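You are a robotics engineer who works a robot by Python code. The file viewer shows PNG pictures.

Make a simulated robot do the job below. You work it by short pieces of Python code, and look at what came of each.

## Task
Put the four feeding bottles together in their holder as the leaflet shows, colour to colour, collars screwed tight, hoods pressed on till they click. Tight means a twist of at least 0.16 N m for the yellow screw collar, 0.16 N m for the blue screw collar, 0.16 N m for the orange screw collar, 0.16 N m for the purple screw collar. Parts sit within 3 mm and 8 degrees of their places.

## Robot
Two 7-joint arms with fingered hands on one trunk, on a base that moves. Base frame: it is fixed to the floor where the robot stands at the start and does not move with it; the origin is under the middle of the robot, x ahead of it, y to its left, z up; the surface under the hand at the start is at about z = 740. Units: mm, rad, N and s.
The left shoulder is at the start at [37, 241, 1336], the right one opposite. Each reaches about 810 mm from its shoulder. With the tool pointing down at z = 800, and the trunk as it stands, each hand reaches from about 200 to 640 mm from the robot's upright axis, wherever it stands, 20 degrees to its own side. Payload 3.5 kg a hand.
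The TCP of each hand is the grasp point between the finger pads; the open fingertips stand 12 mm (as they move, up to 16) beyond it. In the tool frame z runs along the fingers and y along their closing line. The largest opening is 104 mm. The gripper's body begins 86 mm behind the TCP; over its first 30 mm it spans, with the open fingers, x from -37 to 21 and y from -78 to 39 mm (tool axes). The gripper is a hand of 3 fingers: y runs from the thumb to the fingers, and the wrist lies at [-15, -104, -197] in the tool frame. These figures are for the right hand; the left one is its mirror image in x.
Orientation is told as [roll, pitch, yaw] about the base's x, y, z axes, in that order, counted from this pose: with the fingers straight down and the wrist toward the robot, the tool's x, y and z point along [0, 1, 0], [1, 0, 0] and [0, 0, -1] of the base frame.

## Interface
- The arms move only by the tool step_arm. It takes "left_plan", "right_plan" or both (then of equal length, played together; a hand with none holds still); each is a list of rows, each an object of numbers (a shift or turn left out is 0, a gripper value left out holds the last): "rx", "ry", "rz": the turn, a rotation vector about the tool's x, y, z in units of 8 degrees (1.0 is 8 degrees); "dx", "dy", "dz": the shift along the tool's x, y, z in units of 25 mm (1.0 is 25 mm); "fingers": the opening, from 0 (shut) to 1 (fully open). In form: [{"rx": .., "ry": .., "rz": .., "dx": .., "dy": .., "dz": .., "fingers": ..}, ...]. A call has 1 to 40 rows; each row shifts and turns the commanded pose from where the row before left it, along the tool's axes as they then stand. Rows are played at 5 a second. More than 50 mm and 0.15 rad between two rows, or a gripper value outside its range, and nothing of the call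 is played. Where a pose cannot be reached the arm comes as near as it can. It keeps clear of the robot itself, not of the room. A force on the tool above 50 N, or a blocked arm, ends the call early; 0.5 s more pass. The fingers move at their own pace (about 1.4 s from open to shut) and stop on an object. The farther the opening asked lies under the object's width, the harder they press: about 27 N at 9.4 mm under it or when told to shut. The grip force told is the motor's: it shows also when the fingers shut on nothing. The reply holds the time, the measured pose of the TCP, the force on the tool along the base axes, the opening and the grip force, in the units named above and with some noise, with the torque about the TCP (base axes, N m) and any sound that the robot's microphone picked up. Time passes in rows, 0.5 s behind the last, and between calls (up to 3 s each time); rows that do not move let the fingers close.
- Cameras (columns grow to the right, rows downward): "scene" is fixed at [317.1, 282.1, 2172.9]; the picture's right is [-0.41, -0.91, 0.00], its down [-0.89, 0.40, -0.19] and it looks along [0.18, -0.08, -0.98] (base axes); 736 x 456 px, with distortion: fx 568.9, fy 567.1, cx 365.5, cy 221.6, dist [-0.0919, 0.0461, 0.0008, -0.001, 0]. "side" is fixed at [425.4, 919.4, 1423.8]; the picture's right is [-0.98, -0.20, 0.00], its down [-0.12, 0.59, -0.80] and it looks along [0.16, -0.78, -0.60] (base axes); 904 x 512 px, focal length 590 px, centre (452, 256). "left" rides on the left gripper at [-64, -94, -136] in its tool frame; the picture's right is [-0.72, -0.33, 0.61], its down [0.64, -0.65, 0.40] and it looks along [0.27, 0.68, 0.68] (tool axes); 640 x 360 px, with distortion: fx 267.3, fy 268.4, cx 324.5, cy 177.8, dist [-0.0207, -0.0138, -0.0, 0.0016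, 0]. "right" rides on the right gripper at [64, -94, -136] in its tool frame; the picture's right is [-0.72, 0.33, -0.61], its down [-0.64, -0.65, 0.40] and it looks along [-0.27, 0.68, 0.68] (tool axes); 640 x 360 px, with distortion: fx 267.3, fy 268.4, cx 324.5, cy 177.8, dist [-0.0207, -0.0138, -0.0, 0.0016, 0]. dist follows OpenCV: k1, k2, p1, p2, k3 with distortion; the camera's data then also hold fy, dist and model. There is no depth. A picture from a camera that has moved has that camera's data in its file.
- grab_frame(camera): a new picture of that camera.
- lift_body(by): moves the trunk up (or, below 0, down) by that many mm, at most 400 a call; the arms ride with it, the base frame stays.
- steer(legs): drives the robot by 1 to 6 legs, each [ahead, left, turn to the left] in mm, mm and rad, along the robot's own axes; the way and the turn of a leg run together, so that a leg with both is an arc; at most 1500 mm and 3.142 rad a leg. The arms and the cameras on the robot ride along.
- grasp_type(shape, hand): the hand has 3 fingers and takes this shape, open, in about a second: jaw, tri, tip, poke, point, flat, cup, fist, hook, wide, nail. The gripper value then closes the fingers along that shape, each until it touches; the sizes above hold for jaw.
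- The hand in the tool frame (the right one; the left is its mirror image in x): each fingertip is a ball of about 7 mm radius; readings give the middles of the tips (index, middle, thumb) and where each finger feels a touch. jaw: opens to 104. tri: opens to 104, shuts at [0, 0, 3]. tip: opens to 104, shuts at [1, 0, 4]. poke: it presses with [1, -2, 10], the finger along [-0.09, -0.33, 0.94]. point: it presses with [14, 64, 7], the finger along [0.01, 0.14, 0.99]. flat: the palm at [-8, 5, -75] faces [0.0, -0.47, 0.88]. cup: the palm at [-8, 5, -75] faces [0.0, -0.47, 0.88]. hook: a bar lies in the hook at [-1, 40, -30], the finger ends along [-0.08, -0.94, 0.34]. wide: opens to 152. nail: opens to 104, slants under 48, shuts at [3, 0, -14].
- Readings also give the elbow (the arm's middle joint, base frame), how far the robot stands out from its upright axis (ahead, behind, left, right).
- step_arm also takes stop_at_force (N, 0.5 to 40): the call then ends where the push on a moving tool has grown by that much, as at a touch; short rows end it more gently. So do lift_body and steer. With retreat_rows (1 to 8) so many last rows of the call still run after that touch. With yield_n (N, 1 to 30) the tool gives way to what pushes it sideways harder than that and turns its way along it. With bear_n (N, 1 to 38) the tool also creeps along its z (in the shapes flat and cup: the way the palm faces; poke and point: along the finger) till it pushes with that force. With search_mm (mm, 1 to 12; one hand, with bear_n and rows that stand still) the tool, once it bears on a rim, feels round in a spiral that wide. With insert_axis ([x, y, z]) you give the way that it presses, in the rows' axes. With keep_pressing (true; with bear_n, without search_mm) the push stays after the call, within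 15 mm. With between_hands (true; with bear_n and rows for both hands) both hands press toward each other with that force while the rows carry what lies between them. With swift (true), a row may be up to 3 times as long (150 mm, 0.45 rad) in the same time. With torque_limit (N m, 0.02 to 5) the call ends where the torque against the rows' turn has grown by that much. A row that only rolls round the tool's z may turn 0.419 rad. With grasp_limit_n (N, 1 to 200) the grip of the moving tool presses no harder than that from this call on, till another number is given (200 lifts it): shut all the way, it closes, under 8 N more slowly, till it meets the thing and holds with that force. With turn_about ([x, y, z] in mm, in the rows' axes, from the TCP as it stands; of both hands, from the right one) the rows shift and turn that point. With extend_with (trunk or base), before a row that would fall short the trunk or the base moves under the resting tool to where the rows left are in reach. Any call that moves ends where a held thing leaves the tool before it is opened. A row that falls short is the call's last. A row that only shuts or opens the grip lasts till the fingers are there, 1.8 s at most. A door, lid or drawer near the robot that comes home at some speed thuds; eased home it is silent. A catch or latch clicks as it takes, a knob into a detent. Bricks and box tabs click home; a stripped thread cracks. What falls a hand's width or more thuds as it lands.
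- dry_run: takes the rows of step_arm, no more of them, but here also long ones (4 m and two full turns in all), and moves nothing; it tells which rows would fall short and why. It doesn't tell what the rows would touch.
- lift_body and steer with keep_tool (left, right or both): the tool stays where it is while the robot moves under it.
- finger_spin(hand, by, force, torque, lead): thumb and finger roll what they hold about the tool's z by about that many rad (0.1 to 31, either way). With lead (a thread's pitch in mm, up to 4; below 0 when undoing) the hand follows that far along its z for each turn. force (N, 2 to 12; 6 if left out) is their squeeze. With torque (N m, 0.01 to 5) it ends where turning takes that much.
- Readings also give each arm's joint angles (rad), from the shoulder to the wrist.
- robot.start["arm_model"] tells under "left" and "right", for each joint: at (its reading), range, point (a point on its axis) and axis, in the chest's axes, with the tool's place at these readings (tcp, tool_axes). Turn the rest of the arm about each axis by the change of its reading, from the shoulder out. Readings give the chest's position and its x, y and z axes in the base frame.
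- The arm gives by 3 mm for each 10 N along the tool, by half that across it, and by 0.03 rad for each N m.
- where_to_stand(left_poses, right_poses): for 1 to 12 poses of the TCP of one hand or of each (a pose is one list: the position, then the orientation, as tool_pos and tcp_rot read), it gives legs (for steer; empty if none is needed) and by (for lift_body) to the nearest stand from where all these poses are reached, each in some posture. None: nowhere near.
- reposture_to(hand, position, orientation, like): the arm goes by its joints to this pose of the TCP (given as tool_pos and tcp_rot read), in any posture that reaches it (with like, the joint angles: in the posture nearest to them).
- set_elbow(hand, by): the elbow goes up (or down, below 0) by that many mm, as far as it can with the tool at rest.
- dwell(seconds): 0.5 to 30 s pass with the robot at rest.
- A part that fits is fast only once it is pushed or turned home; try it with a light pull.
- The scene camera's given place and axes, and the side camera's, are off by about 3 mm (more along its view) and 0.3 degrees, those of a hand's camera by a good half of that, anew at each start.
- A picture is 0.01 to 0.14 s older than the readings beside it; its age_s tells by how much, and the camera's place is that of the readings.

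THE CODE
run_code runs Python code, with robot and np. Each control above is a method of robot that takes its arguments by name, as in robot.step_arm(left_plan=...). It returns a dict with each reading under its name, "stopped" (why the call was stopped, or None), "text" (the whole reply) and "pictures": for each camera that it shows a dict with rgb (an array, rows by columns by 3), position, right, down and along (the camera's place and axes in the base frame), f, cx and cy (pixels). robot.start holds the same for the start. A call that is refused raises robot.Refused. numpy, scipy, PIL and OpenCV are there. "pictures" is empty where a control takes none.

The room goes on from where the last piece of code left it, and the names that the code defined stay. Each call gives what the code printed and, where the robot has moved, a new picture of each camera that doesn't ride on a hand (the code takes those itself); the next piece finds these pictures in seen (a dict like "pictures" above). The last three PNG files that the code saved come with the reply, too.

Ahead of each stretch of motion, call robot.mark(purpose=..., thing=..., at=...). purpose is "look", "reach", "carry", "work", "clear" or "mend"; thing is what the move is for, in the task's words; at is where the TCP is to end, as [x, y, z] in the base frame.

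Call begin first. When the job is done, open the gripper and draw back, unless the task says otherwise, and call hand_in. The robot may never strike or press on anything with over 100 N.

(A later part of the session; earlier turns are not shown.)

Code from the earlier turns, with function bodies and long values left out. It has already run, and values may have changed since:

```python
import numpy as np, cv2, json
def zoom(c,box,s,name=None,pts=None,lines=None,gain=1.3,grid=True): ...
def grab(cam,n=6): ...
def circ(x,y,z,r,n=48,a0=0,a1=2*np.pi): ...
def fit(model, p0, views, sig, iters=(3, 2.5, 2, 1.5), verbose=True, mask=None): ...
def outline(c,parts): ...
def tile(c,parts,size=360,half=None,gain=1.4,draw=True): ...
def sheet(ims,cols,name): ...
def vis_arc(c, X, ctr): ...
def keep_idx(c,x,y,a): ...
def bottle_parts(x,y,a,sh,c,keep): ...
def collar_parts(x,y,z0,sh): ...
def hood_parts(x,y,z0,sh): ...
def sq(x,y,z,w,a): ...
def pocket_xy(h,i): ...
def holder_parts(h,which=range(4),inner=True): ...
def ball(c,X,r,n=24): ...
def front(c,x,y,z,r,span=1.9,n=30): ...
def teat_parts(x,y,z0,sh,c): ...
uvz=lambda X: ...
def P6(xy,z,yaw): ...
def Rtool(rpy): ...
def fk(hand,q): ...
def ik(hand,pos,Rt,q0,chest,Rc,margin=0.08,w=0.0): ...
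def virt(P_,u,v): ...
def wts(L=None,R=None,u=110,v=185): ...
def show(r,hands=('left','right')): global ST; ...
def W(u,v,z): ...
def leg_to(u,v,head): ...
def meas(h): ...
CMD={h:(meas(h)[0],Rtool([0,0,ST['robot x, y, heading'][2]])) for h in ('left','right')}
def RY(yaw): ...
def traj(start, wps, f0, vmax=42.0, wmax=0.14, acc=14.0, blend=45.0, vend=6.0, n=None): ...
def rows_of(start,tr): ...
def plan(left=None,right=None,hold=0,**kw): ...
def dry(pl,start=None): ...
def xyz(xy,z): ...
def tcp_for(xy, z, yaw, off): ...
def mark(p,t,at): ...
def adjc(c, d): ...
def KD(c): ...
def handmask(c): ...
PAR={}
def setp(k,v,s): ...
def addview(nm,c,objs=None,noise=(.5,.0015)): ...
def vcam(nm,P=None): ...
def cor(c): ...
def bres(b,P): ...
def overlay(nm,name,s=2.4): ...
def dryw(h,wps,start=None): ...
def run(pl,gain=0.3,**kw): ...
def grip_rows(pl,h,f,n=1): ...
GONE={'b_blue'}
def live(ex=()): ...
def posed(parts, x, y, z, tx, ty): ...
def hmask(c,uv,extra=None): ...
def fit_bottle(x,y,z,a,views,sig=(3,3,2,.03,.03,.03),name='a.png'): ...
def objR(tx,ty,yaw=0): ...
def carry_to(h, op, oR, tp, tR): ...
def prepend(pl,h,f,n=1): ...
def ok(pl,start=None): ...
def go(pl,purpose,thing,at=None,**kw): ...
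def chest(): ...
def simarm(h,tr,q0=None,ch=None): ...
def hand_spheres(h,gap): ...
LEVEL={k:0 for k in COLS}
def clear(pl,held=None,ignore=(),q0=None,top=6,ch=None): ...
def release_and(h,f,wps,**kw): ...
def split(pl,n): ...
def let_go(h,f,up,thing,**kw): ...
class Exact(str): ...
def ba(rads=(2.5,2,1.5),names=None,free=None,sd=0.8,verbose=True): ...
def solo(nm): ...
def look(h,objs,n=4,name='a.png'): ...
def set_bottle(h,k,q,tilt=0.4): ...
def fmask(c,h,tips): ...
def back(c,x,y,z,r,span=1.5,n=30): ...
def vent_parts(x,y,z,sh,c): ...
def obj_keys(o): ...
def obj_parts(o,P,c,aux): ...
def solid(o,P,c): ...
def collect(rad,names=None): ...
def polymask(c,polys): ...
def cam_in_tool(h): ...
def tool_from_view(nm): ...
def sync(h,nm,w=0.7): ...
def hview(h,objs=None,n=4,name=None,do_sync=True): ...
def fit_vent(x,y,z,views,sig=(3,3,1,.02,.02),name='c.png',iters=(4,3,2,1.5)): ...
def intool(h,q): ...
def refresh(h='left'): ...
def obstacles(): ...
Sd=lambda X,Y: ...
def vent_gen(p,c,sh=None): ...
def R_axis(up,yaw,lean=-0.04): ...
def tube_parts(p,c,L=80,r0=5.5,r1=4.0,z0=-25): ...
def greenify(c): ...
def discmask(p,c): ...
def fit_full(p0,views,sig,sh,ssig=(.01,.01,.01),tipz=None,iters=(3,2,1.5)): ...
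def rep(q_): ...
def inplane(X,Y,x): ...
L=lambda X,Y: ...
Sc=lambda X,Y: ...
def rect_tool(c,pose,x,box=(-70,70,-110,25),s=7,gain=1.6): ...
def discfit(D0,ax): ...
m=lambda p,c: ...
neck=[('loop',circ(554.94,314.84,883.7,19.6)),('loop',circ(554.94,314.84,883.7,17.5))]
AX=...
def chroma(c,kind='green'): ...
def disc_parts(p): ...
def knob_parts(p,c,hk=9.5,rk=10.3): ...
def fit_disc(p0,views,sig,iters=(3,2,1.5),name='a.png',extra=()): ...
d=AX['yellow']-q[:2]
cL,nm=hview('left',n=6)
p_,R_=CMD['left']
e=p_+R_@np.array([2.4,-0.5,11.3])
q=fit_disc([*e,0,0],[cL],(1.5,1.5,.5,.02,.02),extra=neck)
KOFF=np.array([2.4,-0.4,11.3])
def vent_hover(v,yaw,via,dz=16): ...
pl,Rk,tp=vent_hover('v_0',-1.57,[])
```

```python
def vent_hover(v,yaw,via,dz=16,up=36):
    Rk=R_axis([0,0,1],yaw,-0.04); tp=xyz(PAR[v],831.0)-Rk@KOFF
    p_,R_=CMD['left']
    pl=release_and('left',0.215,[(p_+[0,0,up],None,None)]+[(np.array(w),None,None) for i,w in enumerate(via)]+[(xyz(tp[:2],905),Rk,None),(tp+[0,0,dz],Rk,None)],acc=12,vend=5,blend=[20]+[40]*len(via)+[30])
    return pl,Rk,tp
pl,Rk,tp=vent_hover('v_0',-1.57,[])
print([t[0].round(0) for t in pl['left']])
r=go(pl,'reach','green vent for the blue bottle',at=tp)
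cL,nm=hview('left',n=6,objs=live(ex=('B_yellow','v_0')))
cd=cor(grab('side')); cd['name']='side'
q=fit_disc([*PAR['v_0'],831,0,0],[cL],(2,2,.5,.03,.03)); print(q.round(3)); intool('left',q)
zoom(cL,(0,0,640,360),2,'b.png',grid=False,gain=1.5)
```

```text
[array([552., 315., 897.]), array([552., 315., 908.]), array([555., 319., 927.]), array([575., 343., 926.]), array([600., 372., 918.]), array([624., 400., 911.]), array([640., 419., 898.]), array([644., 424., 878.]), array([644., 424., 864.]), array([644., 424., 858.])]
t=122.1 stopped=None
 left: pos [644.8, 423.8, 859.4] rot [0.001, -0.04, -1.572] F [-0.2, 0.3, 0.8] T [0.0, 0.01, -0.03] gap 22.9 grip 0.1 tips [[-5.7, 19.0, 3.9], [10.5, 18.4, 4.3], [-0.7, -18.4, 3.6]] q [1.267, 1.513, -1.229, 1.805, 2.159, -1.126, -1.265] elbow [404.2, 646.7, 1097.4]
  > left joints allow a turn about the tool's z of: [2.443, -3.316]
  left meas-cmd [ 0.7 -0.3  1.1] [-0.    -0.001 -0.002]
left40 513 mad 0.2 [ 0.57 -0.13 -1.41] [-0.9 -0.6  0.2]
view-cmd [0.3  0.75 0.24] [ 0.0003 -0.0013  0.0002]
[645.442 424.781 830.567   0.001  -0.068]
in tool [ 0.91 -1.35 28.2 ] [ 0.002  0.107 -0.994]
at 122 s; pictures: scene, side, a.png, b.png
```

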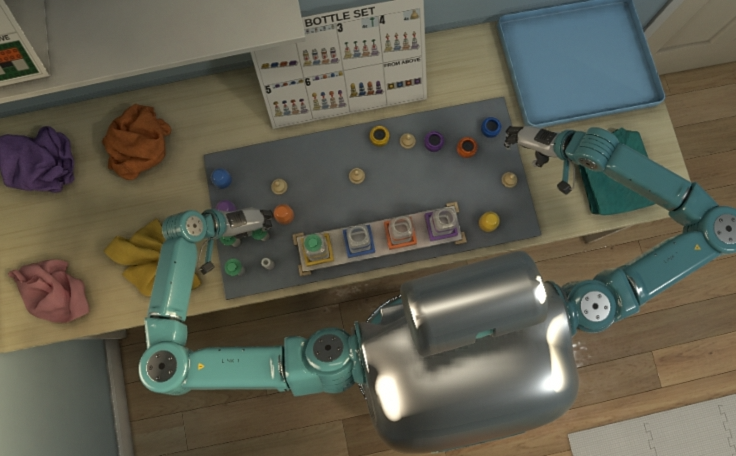

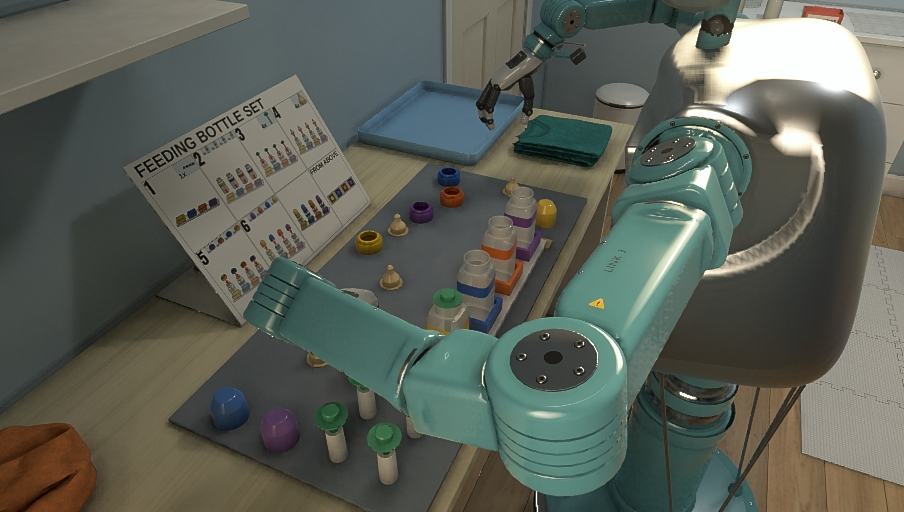

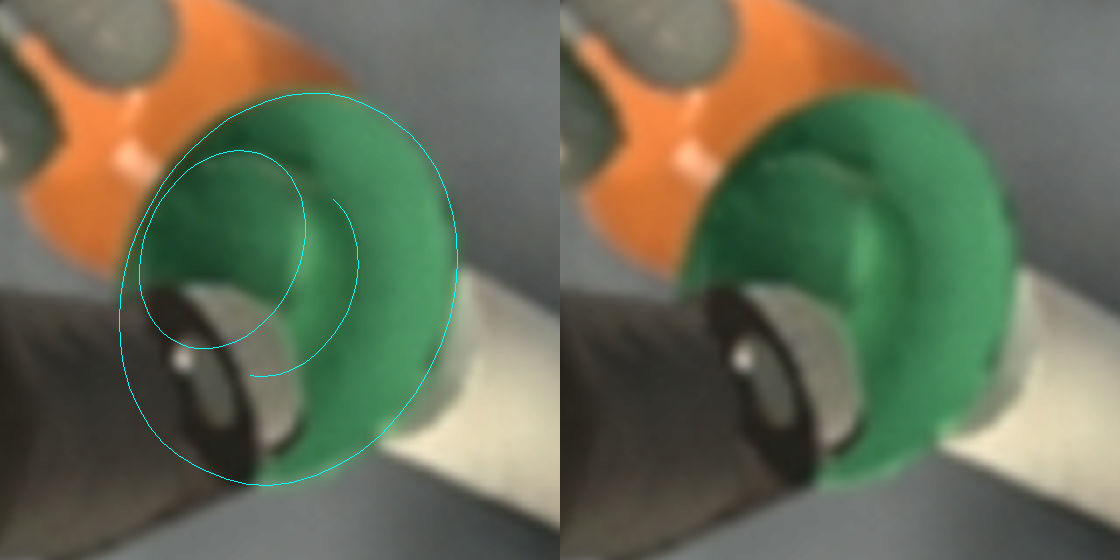

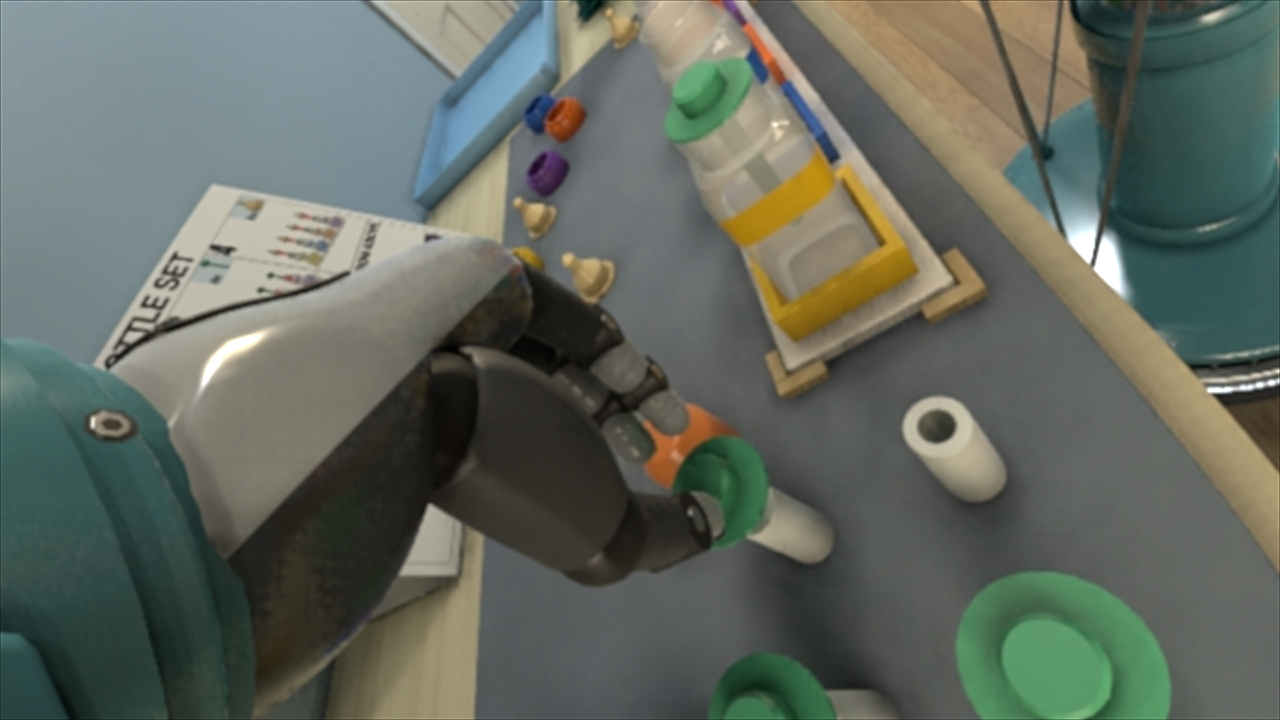

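```python
def vent_pinch(q,Rk,thing):
    tp=xyz(q[:2],830.7)-Rk@np.array([2.4,-0.3,11.1])
    pl=plan(left=[(tp+[0,0,9],Rk,0.215),(tp,Rk,0.215)],acc=6,vend=2,blend=5)
    grip_rows(pl,'left',0.0,5)
    return go(pl,'reach',thing,grasp_limit_n=3)
r=vent_pinch([645.7,424.6],Rk,'green vent for the blue bottle')
cL,nm=hview('left',n=6,objs=live(ex=('B_yellow','v_0')))
p_,R_=CMD['left']; e=p_+R_@KOFF; print(e)
q=fit_disc([*e,0,0],[cL],(1.5,1.5,.5,.02,.02)); print(q.round(3)); intool('left',q)
```

```text
t=124.5 stopped=None
 left: pos [643.3, 423.7, 842.1] rot [0.001, -0.038, -1.57] F [0.1, 0.8, 0.8] T [0.07, 0.02, 0.02] gap 15.0 grip 3.9 tips [[-6.1, 13.7, 3.7], [11.6, 15.4, 3.1], [1.0, -16.4, 4.0]] q [1.236, 1.506, -1.246, 1.798, 2.155, -1.087, -1.293] elbow [407.4, 646.3, 1093.9]
  > left_mean force: [-0.04, 0.15, 0.9]
  > left_touch: [[-4.8, 10.1, 4.9], [7.3, 10.2, 3.0], [5.6, -18.8, 11.8]]
  > right_mean force: [-0.07, -0.06, -0.1]
  > left joints allow a turn about the tool's z of: [2.443, -3.316]
  left meas-cmd [ 0.  -1.   0.3] [ 0.002 -0.001  0.   ]
left41 517 mad 0.21 [-0.32 -0.1  -0.83] [-0.  -0.6  0.7]
view-cmd [-0.33  0.55  0.61] [ 0.0008 -0.0009 -0.0001]
[645.4816079  424.77516266 831.01115711]
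[645.074 424.898 830.911   0.02   -0.014]
in tool [ 1.99 -0.53 11.4 ] [ 0.021  0.053 -0.998]
at 125 s; pictures: scene, side, a.png
```

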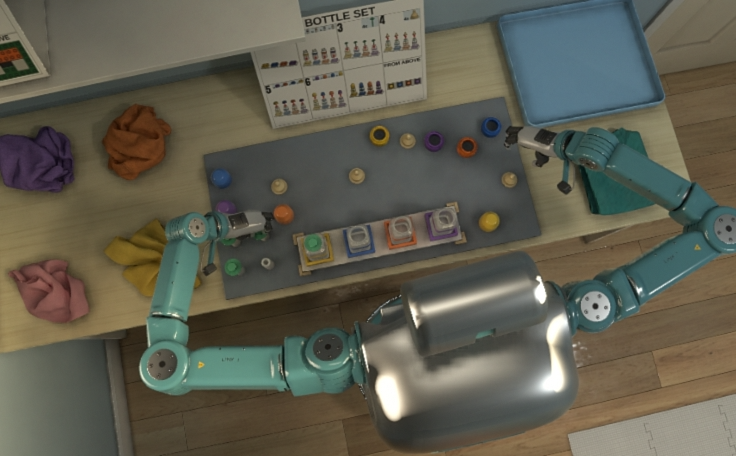

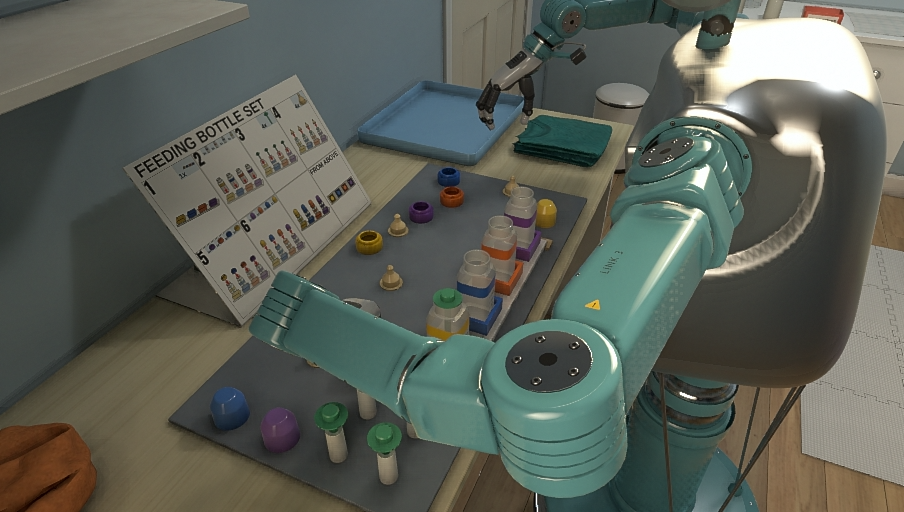

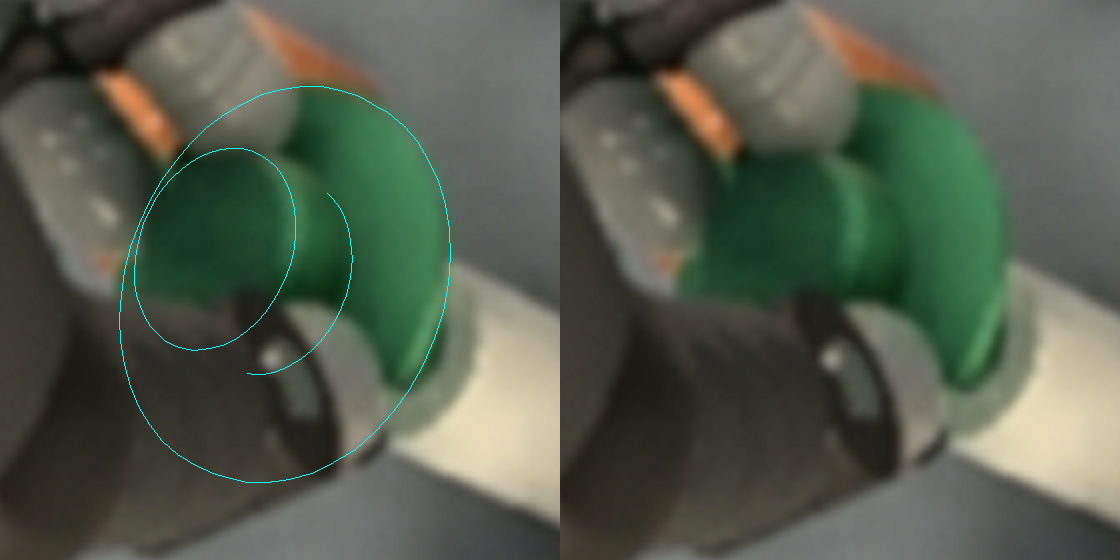

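```python
p_,R_=CMD['left']; p0=p_.copy()
pl={'left':[(p_+[0,0,z],R_,0.0) for z in (3,9,17,25,30)]}
r=go(pl,'carry','green vent for the blue bottle',at=xyz(AX['blue'],897.3))
cL,nm=hview('left',n=6,objs=live(ex=('B_yellow','v_0')))
p_,R_=CMD['left']; e=p_+R_@KOFF; print(e)
q=fit_disc([*e,0,0],[cL],(1.5,1.5,.5,.02,.02)); print(q.round(3)); intool('left',q)
zoom(cL,(300,180,460,320),6,'b.png',grid=False,gain=1.8)
```

```text
t=125.9 stopped=None
 left: pos [642.8, 424.4, 872.0] rot [0.001, -0.038, -1.572] F [-0.7, -1.2, 0.6] T [0.03, -0.02, 0.0] gap 15.0 grip 3.4 tips [[-6.1, 13.7, 3.7], [11.6, 15.4, 3.1], [1.0, -16.4, 4.0]] q [1.274, 1.525, -1.196, 1.82, 2.161, -1.154, -1.237] elbow [401.9, 647.5, 1101.0]
  > left_touch: [[-3.6, 10.2, 3.7], [6.7, 10.3, 3.0], [5.8, -19.1, 11.8]]
  > left joints allow a turn about the tool's z of: [2.443, -3.316]
  left meas-cmd [-0.3 -0.4 -0.3] [ 0.0008 -0.     -0.0019]
left42 531 mad 0.21 [ 0.64 -0.31 -0.31] [-0.7  0.3 -0.1]
view-cmd [-0.09  0.37  0.31] [ 0.0009 -0.0014  0.0001]
[645.34793738 424.91743015 861.13495288]
[645.205 424.973 860.968  -0.007  -0.037]
in tool [ 2.26 -0.46 11.46] [-0.005  0.075 -0.997]
at 126 s; pictures: scene, side, a.png, b.png
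```

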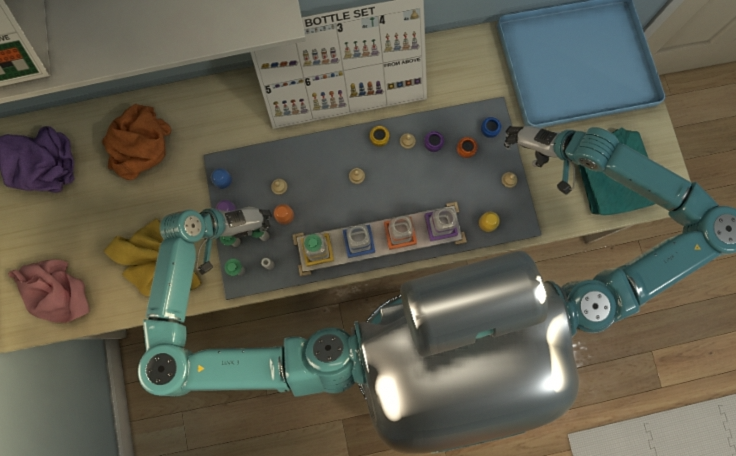

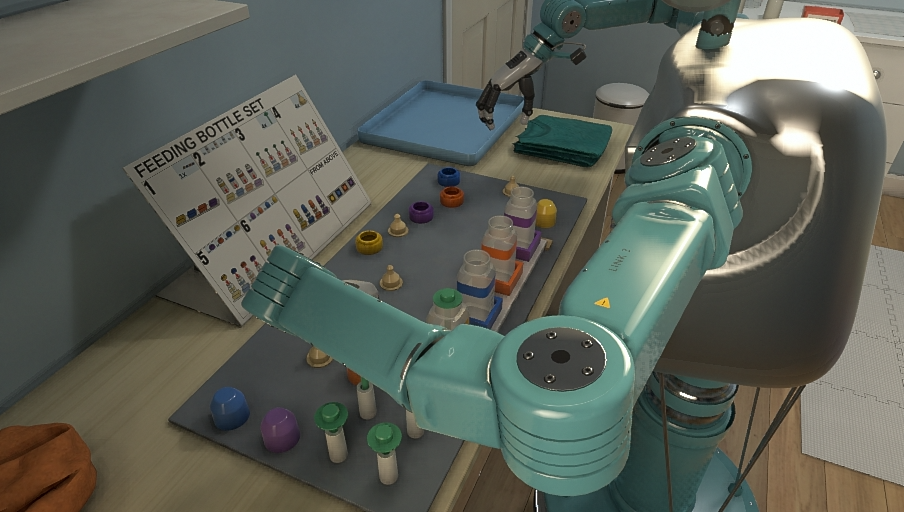

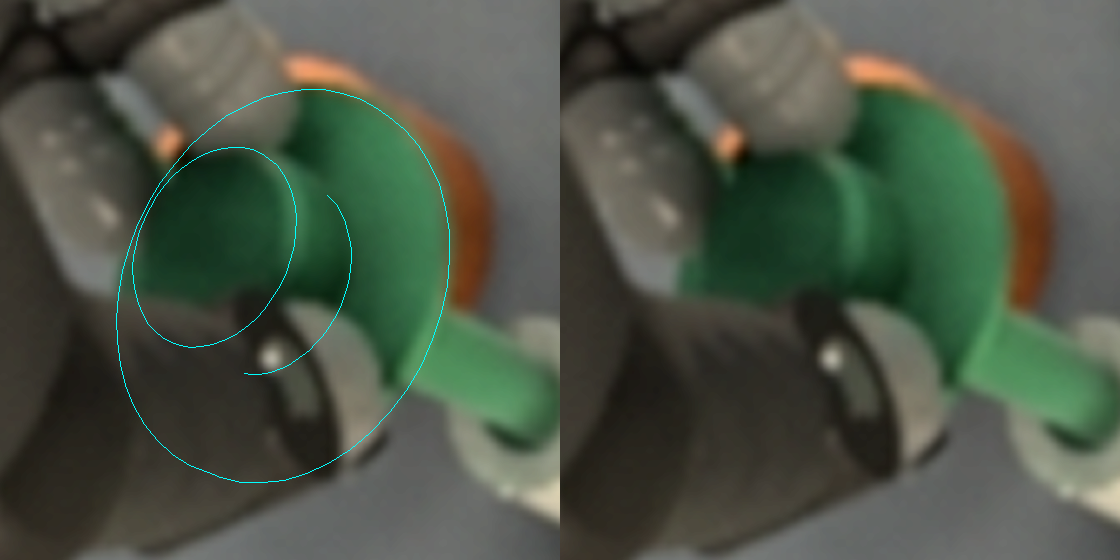

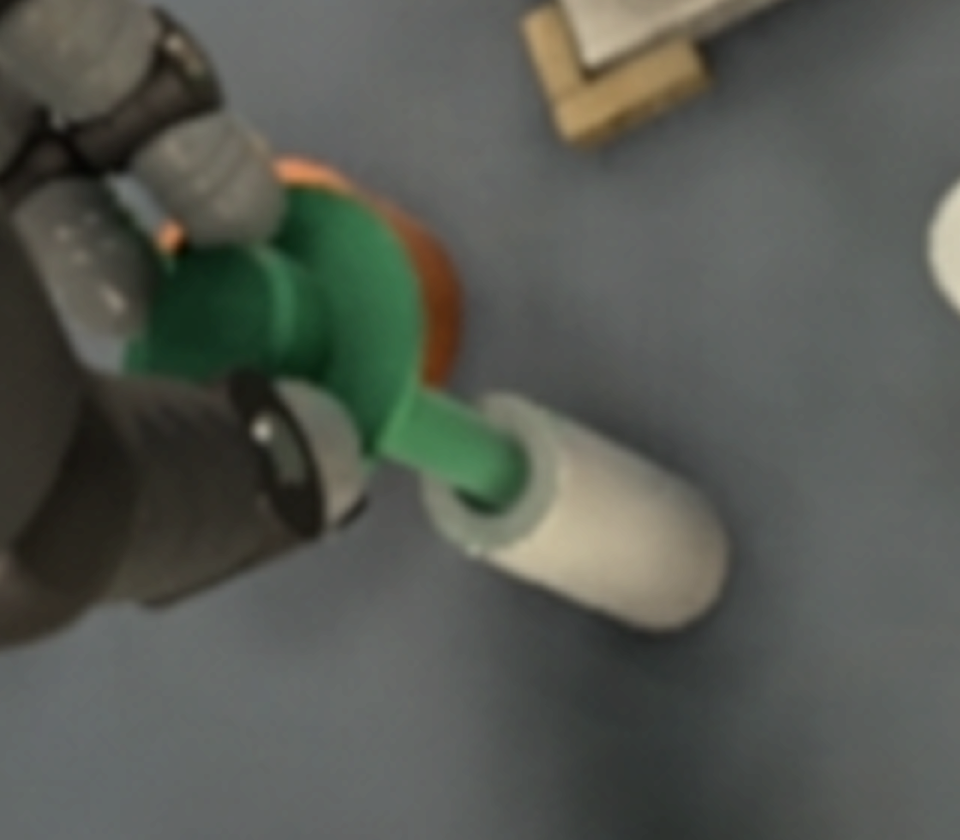

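```python
GONE.add('v_0')
def vent_carry(col,yaw,via,z=988,zup=925):
    Rk=R_axis([0,0,1],yaw,-0.04); tp=xyz(AX[col],886.0)-Rk@KOFF
    p_,R_=CMD['left']
    pl=plan(left=[(xyz(p_[:2],zup+35),None,0.0)]+[(np.array(w),None,0.0) for w in via]+[(xyz(tp[:2],z+14),Rk,0.0),(xyz(tp[:2],z-6),Rk,0.0)],acc=9,vmax=36,vend=5,blend=[35]+[50]*len(via)+[16])
    return pl,Rk,tp
pl,Rk,tp=vent_carry('blue',-1.6,[(612,320,1003)])
print([t[0].round(0) for t in pl['left']]); clear(pl,held=(6,92,16),ignore=['v_0s'])
r=go(pl,'carry','green vent for the blue bottle',at=tp)
cL,nm=hview('left',n=6,objs=live(ex=('B_yellow',)))
p_,R_=CMD['left']; e=p_+R_@KOFF; print(e)
q=fit_disc([*e,0,0],[cL],(1.5,1.5,.5,.02,.02),name=None); print(q.round(3)); intool('left',q)
def tube_lines(q,c,L=80): return outline(c,posed([('hull',np.vstack([circ(q[0],q[1],q[2]-6,5.3),circ(q[0],q[1],q[2]-L,5.3)]))],*q[:5]))
nk=lambda col:[('loop',circ(*AX[col],883.7,19.6)),('loop',circ(*AX[col],883.7,17.5))]
zoom(cL,(300,180,460,320),6,'b.png',grid=False,gain=1.8,lines=tube_lines([*q[:3],0,0],cL)+outline(cL,nk('blue')))
```

```text
[array([643., 425., 881.]), array([643., 425., 899.]), array([643., 425., 925.]), array([640., 416., 956.]), array([632., 388., 975.]), array([623., 357., 988.]), array([610., 326., 997.]), array([ 593.,  296., 1002.]), array([ 573.,  269., 1003.]), array([ 555.,  246., 1002.]), array([ 541.,  228., 1002.]), array([531., 215., 998.]), array([529., 212., 987.]), array([529., 212., 982.])]
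left rows 14 ikerr 0.2 end q [ 1.58  1.14 -1.06  2.42  1.83 -1.16 -0.1 ] elbow [ 501.  588. 1095.] min elbow z 1095
    [('held', 'A_blue', 5, 13), ('held', 'A_yellow', 19, 7), ('held', 'h_orange', 44, 0), ('tip', 'v_2', 46, 0), ('held', 'v_2', 48, 0), ('held', 'v_1s', 53, 0)]
t=128.9 stopped=None
 left: pos [530.3, 211.4, 982.3] rot [-0.001, -0.038, -1.593] F [0.7, 0.2, -0.9] T [0.0, 0.0, 0.01] gap 14.9 grip 2.7 tips [[-6.1, 13.7, 3.7], [10.9, 14.5, 2.7], [-0.3, -16.3, 3.7]] q [1.632, 1.147, -1.131, 2.412, 1.827, -1.136, -0.103] elbow [500.4, 590.4, 1100.8]
  > left_touch: [[-4.2, 9.6, 4.0], [8.7, 9.2, 3.4], [-0.1, -10.0, 3.8]]
  > left joints allow a turn about the tool's z of: [3.316, -0.175]
  left meas-cmd [ 1.1 -0.7  0.3] [0.002  0.0009 0.007 ]
left43 446 mad 0.17 [-0.27  0.29  0.78] [-0.2 -0.5  0.7]
view-cmd [ 1.35 -0.64 -0.94] [0.0012 0.001  0.0056]
[532.83989749 211.3425963  970.12586948]
[533.33  211.05  970.057  -0.01   -0.022]
in tool [ 2.9  -0.12 11.38] [-0.011  0.061 -0.998]
at 129 s; pictures: scene, side, b.png
```

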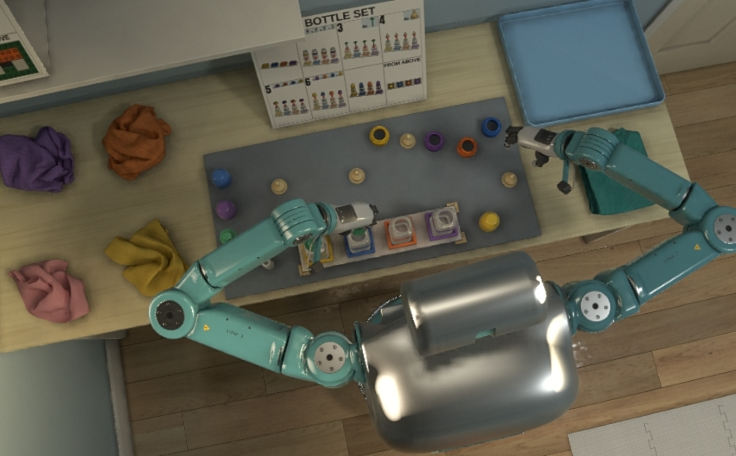

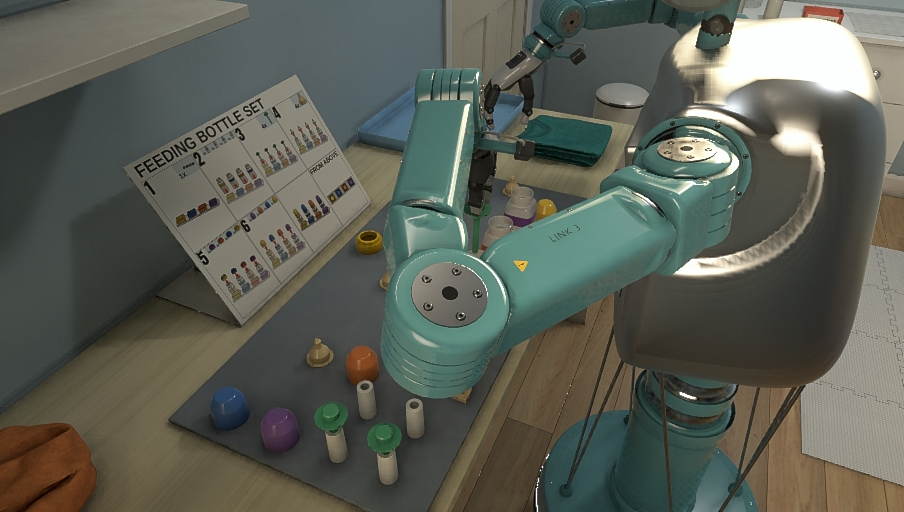

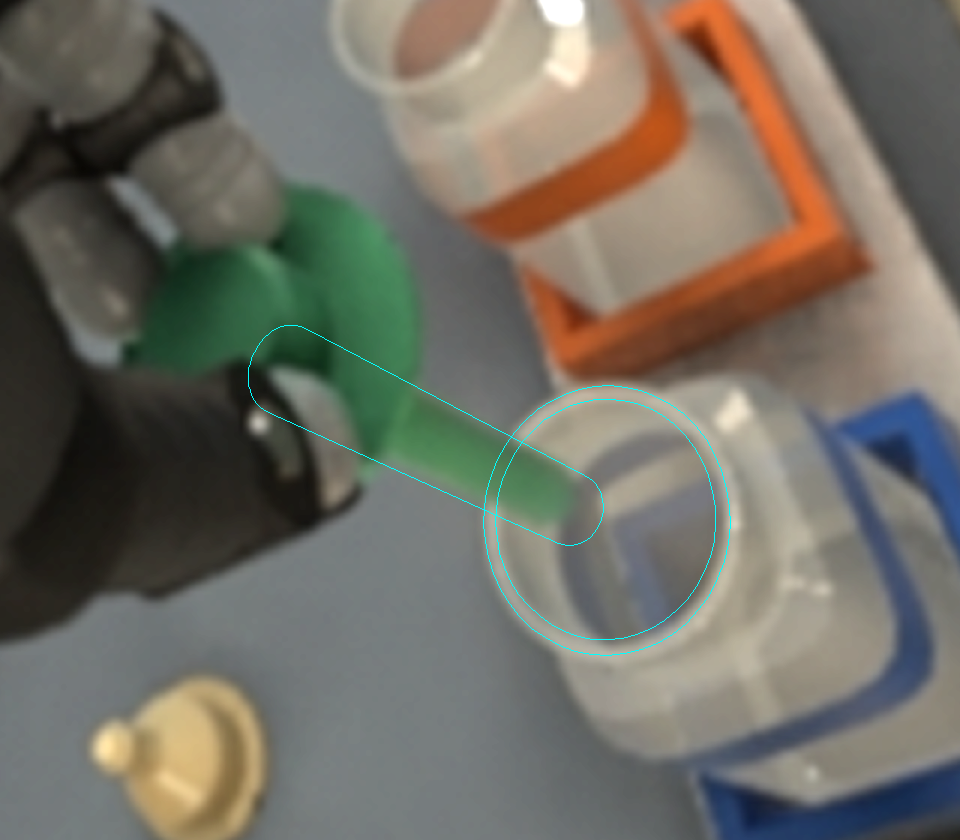

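```python
def vent_lower(col,q,Rk,z=894.0):
    p_,R_=CMD['left']; off=R_.T@(q[:3]-p_); off=0.5*off+0.5*KOFF
    t=xyz(AX[col],z)-Rk@off
    pl=plan(left=[(xyz(t[:2],p_[2]-20),Rk,0.0),(t,Rk,0.0)],acc=10,vend=4,blend=8)
    r=go(pl,'carry','green vent for the %s bottle'%col,at=t-[0,0,z-886])
    cL,nm=hview('left',n=6,objs=live(ex=['B_'+k for k in LEVEL if LEVEL[k]>1 or k==col]))
    p_,R_=CMD['left']; e=p_+R_@KOFF
    q=fit_disc([*e,0,0],[cL],(1.,1.,.5,.02,.02),extra=nk(col)); print(e.round(2),q.round(3),'err',(q[:2]-AX[col]).round(2)); intool('left',q)
    return q
def vent_seat(col,q):
    p_,R_=CMD['left']; d=AX[col]-q[:2]; D=q[2]-886+2.0; n=int(np.ceil(D/2))
    pl={'left':[(p_+[d[0],d[1],-z],R_,0.0) for z in np.linspace(D/n,D,n)]}
    r=go(pl,'carry','green vent for the %s bottle'%col,stop_at_force=2.0)
    cL,nm=hview('left',n=6,objs=live(ex=['B_'+k for k in LEVEL if LEVEL[k]>1 or k==col]))
    p_,R_=CMD['left']; e=p_+R_@KOFF
    q=fit_disc([*e,0,0],[cL],(1.,1.,.5,.02,.02),extra=nk(col)); print(e.round(2),q.round(3),'err',(q[:2]-AX[col]).round(2)); intool('left',q)
    return q
q=vent_lower('blue',q,Rk)
```

```text
t=130.5 stopped=None
 left: pos [529.0, 213.1, 907.0] rot [-0.001, -0.039, -1.603] F [-0.3, -0.5, -0.6] T [0.0, -0.01, -0.03] gap 14.9 grip 3.0 tips [[-6.1, 13.7, 3.7], [10.9, 14.5, 2.7], [-0.3, -16.3, 3.7]] q [1.433, 1.182, -1.239, 2.445, 1.6, -0.998, -0.171] elbow [488.5, 596.0, 1073.0]
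  > left_touch: [[-4.7, 9.3, 4.1], [8.2, 8.7, 3.0], [-0.2, -9.0, 3.9]]
  > left joints allow a turn about the tool's z of: [3.491, -0.175]
  left meas-cmd [0.1 0.9 1.7] [ 0.001  0.001 -0.003]
left44 410 mad 0.21 [ 0.83 -0.53 -0.  ] [ 0.4  1.6 -0.5]
view-cmd [ 0.32  0.14 -0.34] [ 0.0005  0.0032 -0.001 ]
[531.54 212.47 894.29] [531.901 212.133 894.312   0.008  -0.006] err [0.33 0.16]
in tool [ 2.77 -0.07 11.29] [ 0.006  0.045 -0.999]
at 130 s; pictures: scene, side, a.png
```

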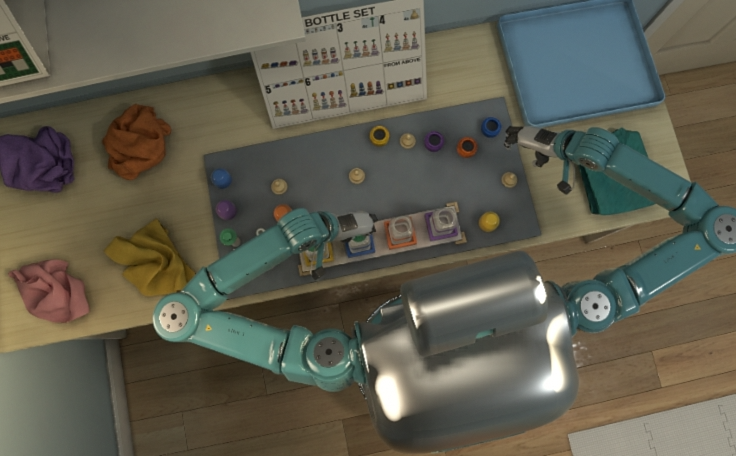

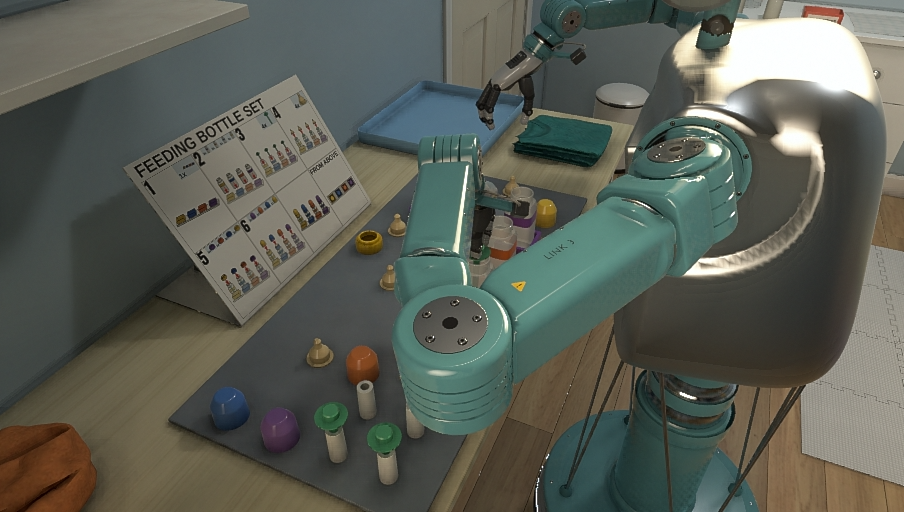

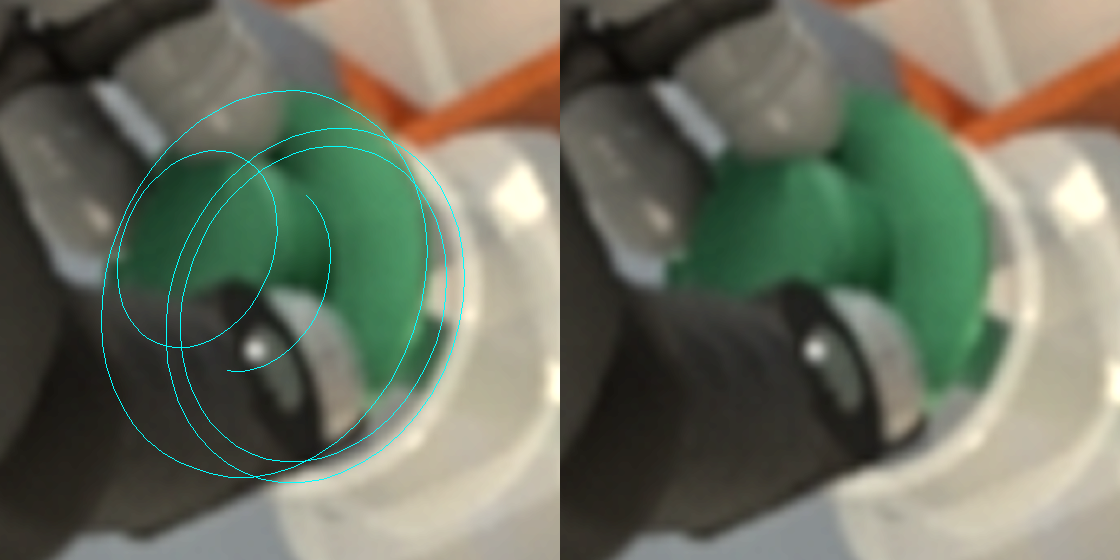

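```python
q=vent_seat('blue',q)
```

```text
t=132.3 stopped=stopped in row 6 (left hand): the force on the tool changed by as much as was asked; the commanded pose now lies on the row's line, as far along as the tool got
 left: pos [529.3, 211.0, 897.8] rot [-0.001, -0.039, -1.601] F [0.1, 0.2, 0.1] T [0.0, -0.01, 0.03] gap 14.2 grip 3.8 tips [[-6.1, 13.7, 3.7], [11.3, 13.9, 4.0], [1.0, -16.2, 2.8]] q [1.41, 1.178, -1.251, 2.443, 1.571, -0.984, -0.173] elbow [488.1, 597.5, 1068.6]
  > left_touch: [[-3.8, 9.0, 4.0], [7.6, 8.7, 3.9], [0.2, -11.6, 4.3]]
  > left joints allow a turn about the tool's z of: [3.491, -0.175]
  > stopped in row 6 (left hand): the force on the tool changed by as much as was asked; the commanded pose now lies on the row's line, as far along as the tool got
  left meas-cmd [ 0.5 -1.4  2.5] [ 0.0004 -0.0016  0.0006]
  CMD reset
left45 408 mad 0.21 [-0.25 -0.38  0.85] [-0.  -1.  -0.6]
view-cmd [-0.79  0.99 -0.33] [ 0.0004 -0.0005 -0.0002]
[531.14 211.58 886.26] [531.328 211.354 886.261  -0.002  -0.015] err [-0.24 -0.62]
in tool [ 2.6  -0.18 11.31] [-0.002  0.054 -0.999]
at 132 s; pictures: scene, side, a.png
```

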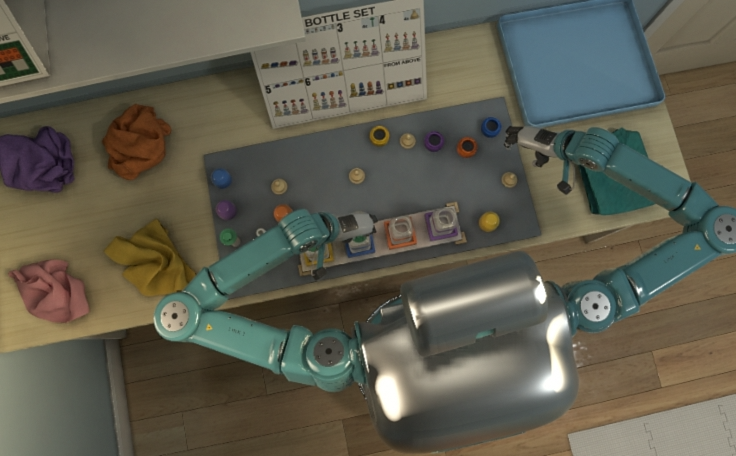

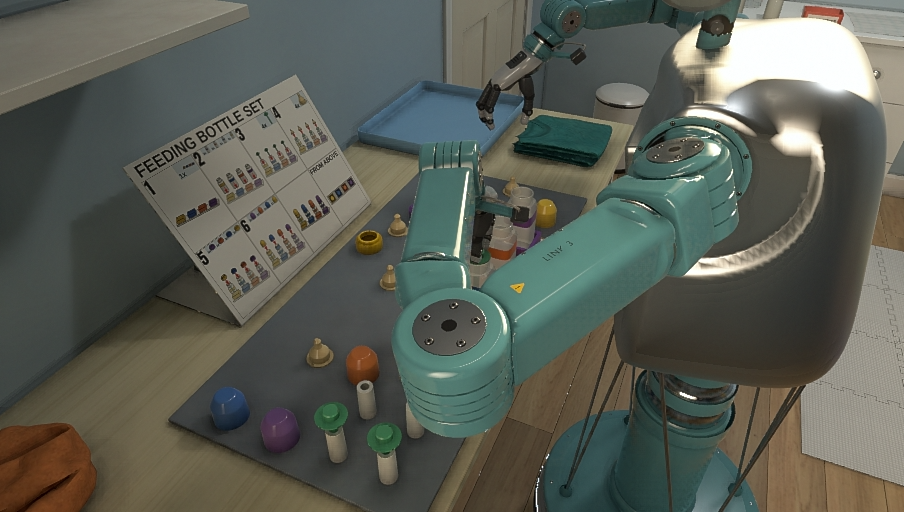

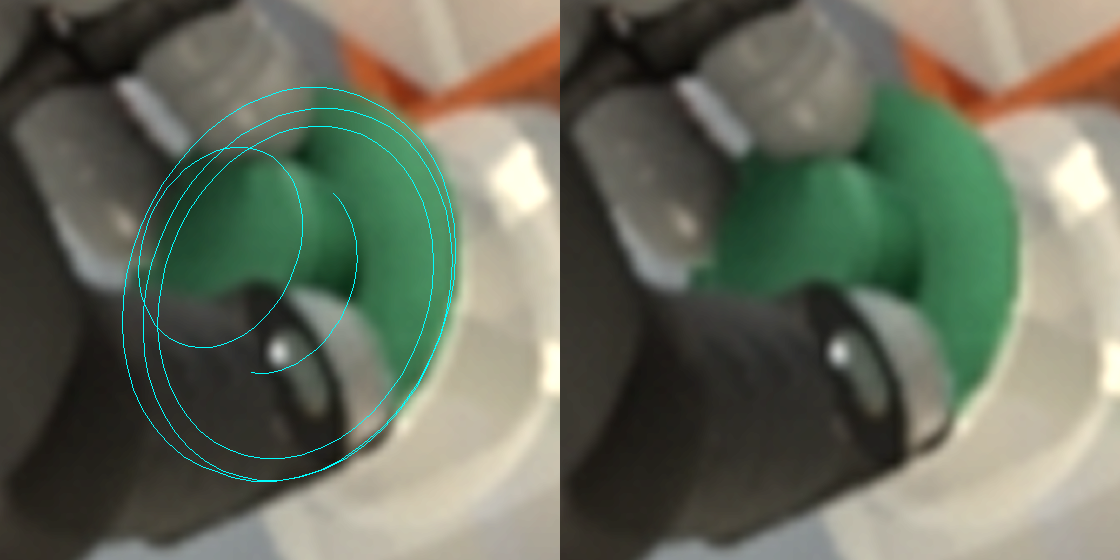

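```python
LEVEL['blue']=2
pl,Rk,tp=vent_hover('v_3',-1.57,[(570,380,935)],up=40)
print([t[0].round(0) for t in pl['left']]); clear(pl)
r=go(pl,'reach','green vent for the orange bottle',at=tp)
def vex(*v): return live(ex=['B_'+k for k in LEVEL if LEVEL[k]>1]+list(v))
cL,nm=hview('left',n=6,objs=vex('v_3'))
q=fit_disc([*PAR['v_3'],830.8,0,0],[cL],(2,2,.3,.015,.015)); print(q.round(3),PAR['v_3']); intool('left',q)
```

```text
[array([529., 212., 898.]), array([529., 212., 908.]), array([529., 214., 930.]), array([537., 244., 937.]), array([546., 284., 936.]), array([556., 324., 936.]), array([566., 363., 935.]), array([573., 403., 929.]), array([578., 443., 921.]), array([583., 480., 913.]), array([586., 506., 900.]), array([587., 514., 879.]), array([587., 514., 865.]), array([587., 514., 858.])]
left rows 14 ikerr 0.3 end q [ 1.33  1.78 -1.4   1.8   2.32 -1.19 -1.58] elbow [ 337.  662. 1131.] min elbow z 1069
    [('tip', 'A_blue', -10, 0), ('thumb', 'A_blue', 3, 0), ('fing', 'A_blue', 5, 0), ('tip', 'v_3', 6, 13), ('thumb', 'v_3', 21, 13), ('fing', 'v_3', 22, 13)]
t=136.3 stopped=None
 left: pos [587.6, 514.9, 859.1] rot [-0.002, -0.039, -1.576] F [0.2, 0.1, -0.3] T [0.02, 0.02, 0.01] gap 19.5 grip 0.0 tips [[-6.5, 18.3, 4.2], [12.3, 18.1, 3.7], [-0.2, -18.1, 3.5]] q [1.279, 1.78, -1.353, 1.794, 2.332, -1.199, -1.581] elbow [336.5, 662.0, 1130.5]
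  > left joints allow a turn about the tool's z of: [2.094, -1.047]
  left meas-cmd [0.1 0.8 0.8] [ 0.001   0.002  -0.0061]
left46 354 mad 0.23 [0.74 0.28 0.18] [-0.3  0.3  1.5]
view-cmd [ 0.14  0.4  -0.53] [-0.0008  0.0011 -0.0051]
[589.837 513.635 830.776  -0.013  -0.038] [589.87239192 514.04978864]
in tool [ 2.27 -0.13 27.41] [-0.014  0.078 -0.997]
at 136 s; pictures: scene, side, a.png
```

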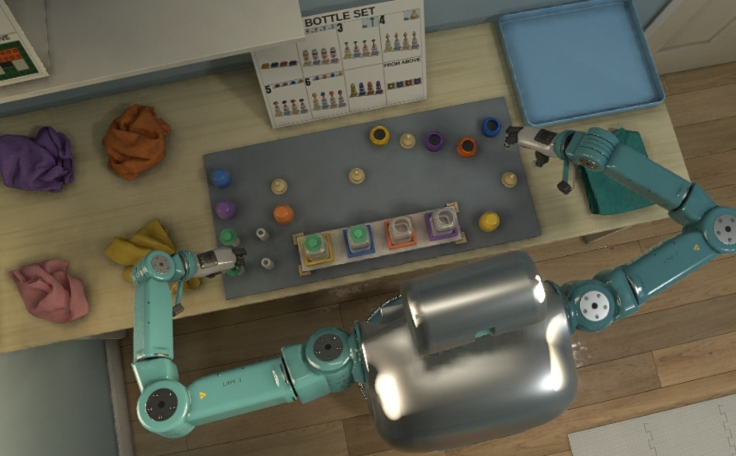

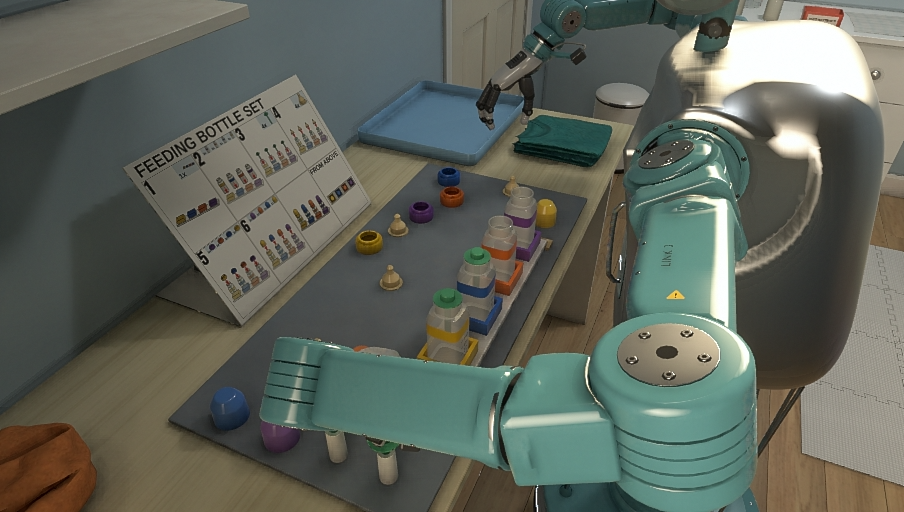

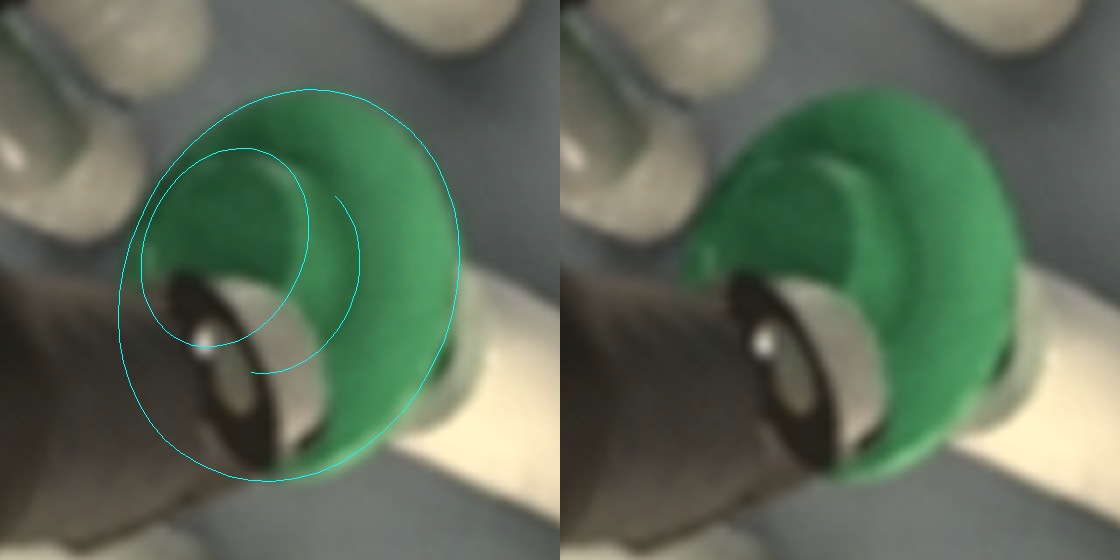

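```python
def vent_pinch(q,Rk,thing):
    tp=xyz(q[:2],830.7)-Rk@np.array([2.4,0.3,11.1])
    pl=plan(left=[(tp+[0,0,9],Rk,0.215),(tp,Rk,0.215)],acc=6,vend=2,blend=5)
    grip_rows(pl,'left',0.0,5)
    r=go(pl,'reach',thing,grasp_limit_n=3)
    cL,nm=hview('left',n=6,objs=vex('v_3','v_2'))
    p_,R_=CMD['left']; e=p_+R_@KOFF; print(e)
    q=fit_disc([*e,0,0],[cL],(1.5,1.5,.5,.02,.02)); print(q.round(3)); intool('left',q)
vent_pinch([589.8,513.9],Rk,'green vent for the orange bottle')
```

```text
t=138.3 stopped=None
 left: pos [586.9, 513.5, 841.8] rot [-0.003, -0.038, -1.567] F [-1.1, 0.0, 2.3] T [-0.01, 0.03, 0.02] gap 14.5 grip 2.9 tips [[-6.0, 15.1, 3.8], [10.9, 15.1, 4.3], [0.7, -17.1, 2.8]] q [1.26, 1.768, -1.386, 1.787, 2.335, -1.152, -1.607] elbow [339.7, 663.8, 1124.6]
  > left_mean force: [0.08, 0.64, 2.28]
  > left_touch: [[-6.1, 11.7, 6.3], [7.2, 10.4, 2.8], [4.7, -18.6, 10.9]]
  > right_mean force: [0.16, 0.16, -0.03]
  > left joints allow a turn about the tool's z of: [2.269, -1.047]
  left meas-cmd [-0.5 -1.1  0. ] [0.002  0.003  0.0029]
left47 342 mad 0.21 [ 0.11  0.09 -0.5 ] [ 1.  -1.5  1.8]
view-cmd [-0.02 -0.5   0.06] [0.0001 0.0004 0.0019]
[589.62126813 513.9086515  830.51471081]
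[589.43  512.57  830.719  -0.011   0.001]
in tool [ 2.2   0.95 11.15] [-0.012  0.038 -0.999]
at 138 s; pictures: scene, side, a.png
```

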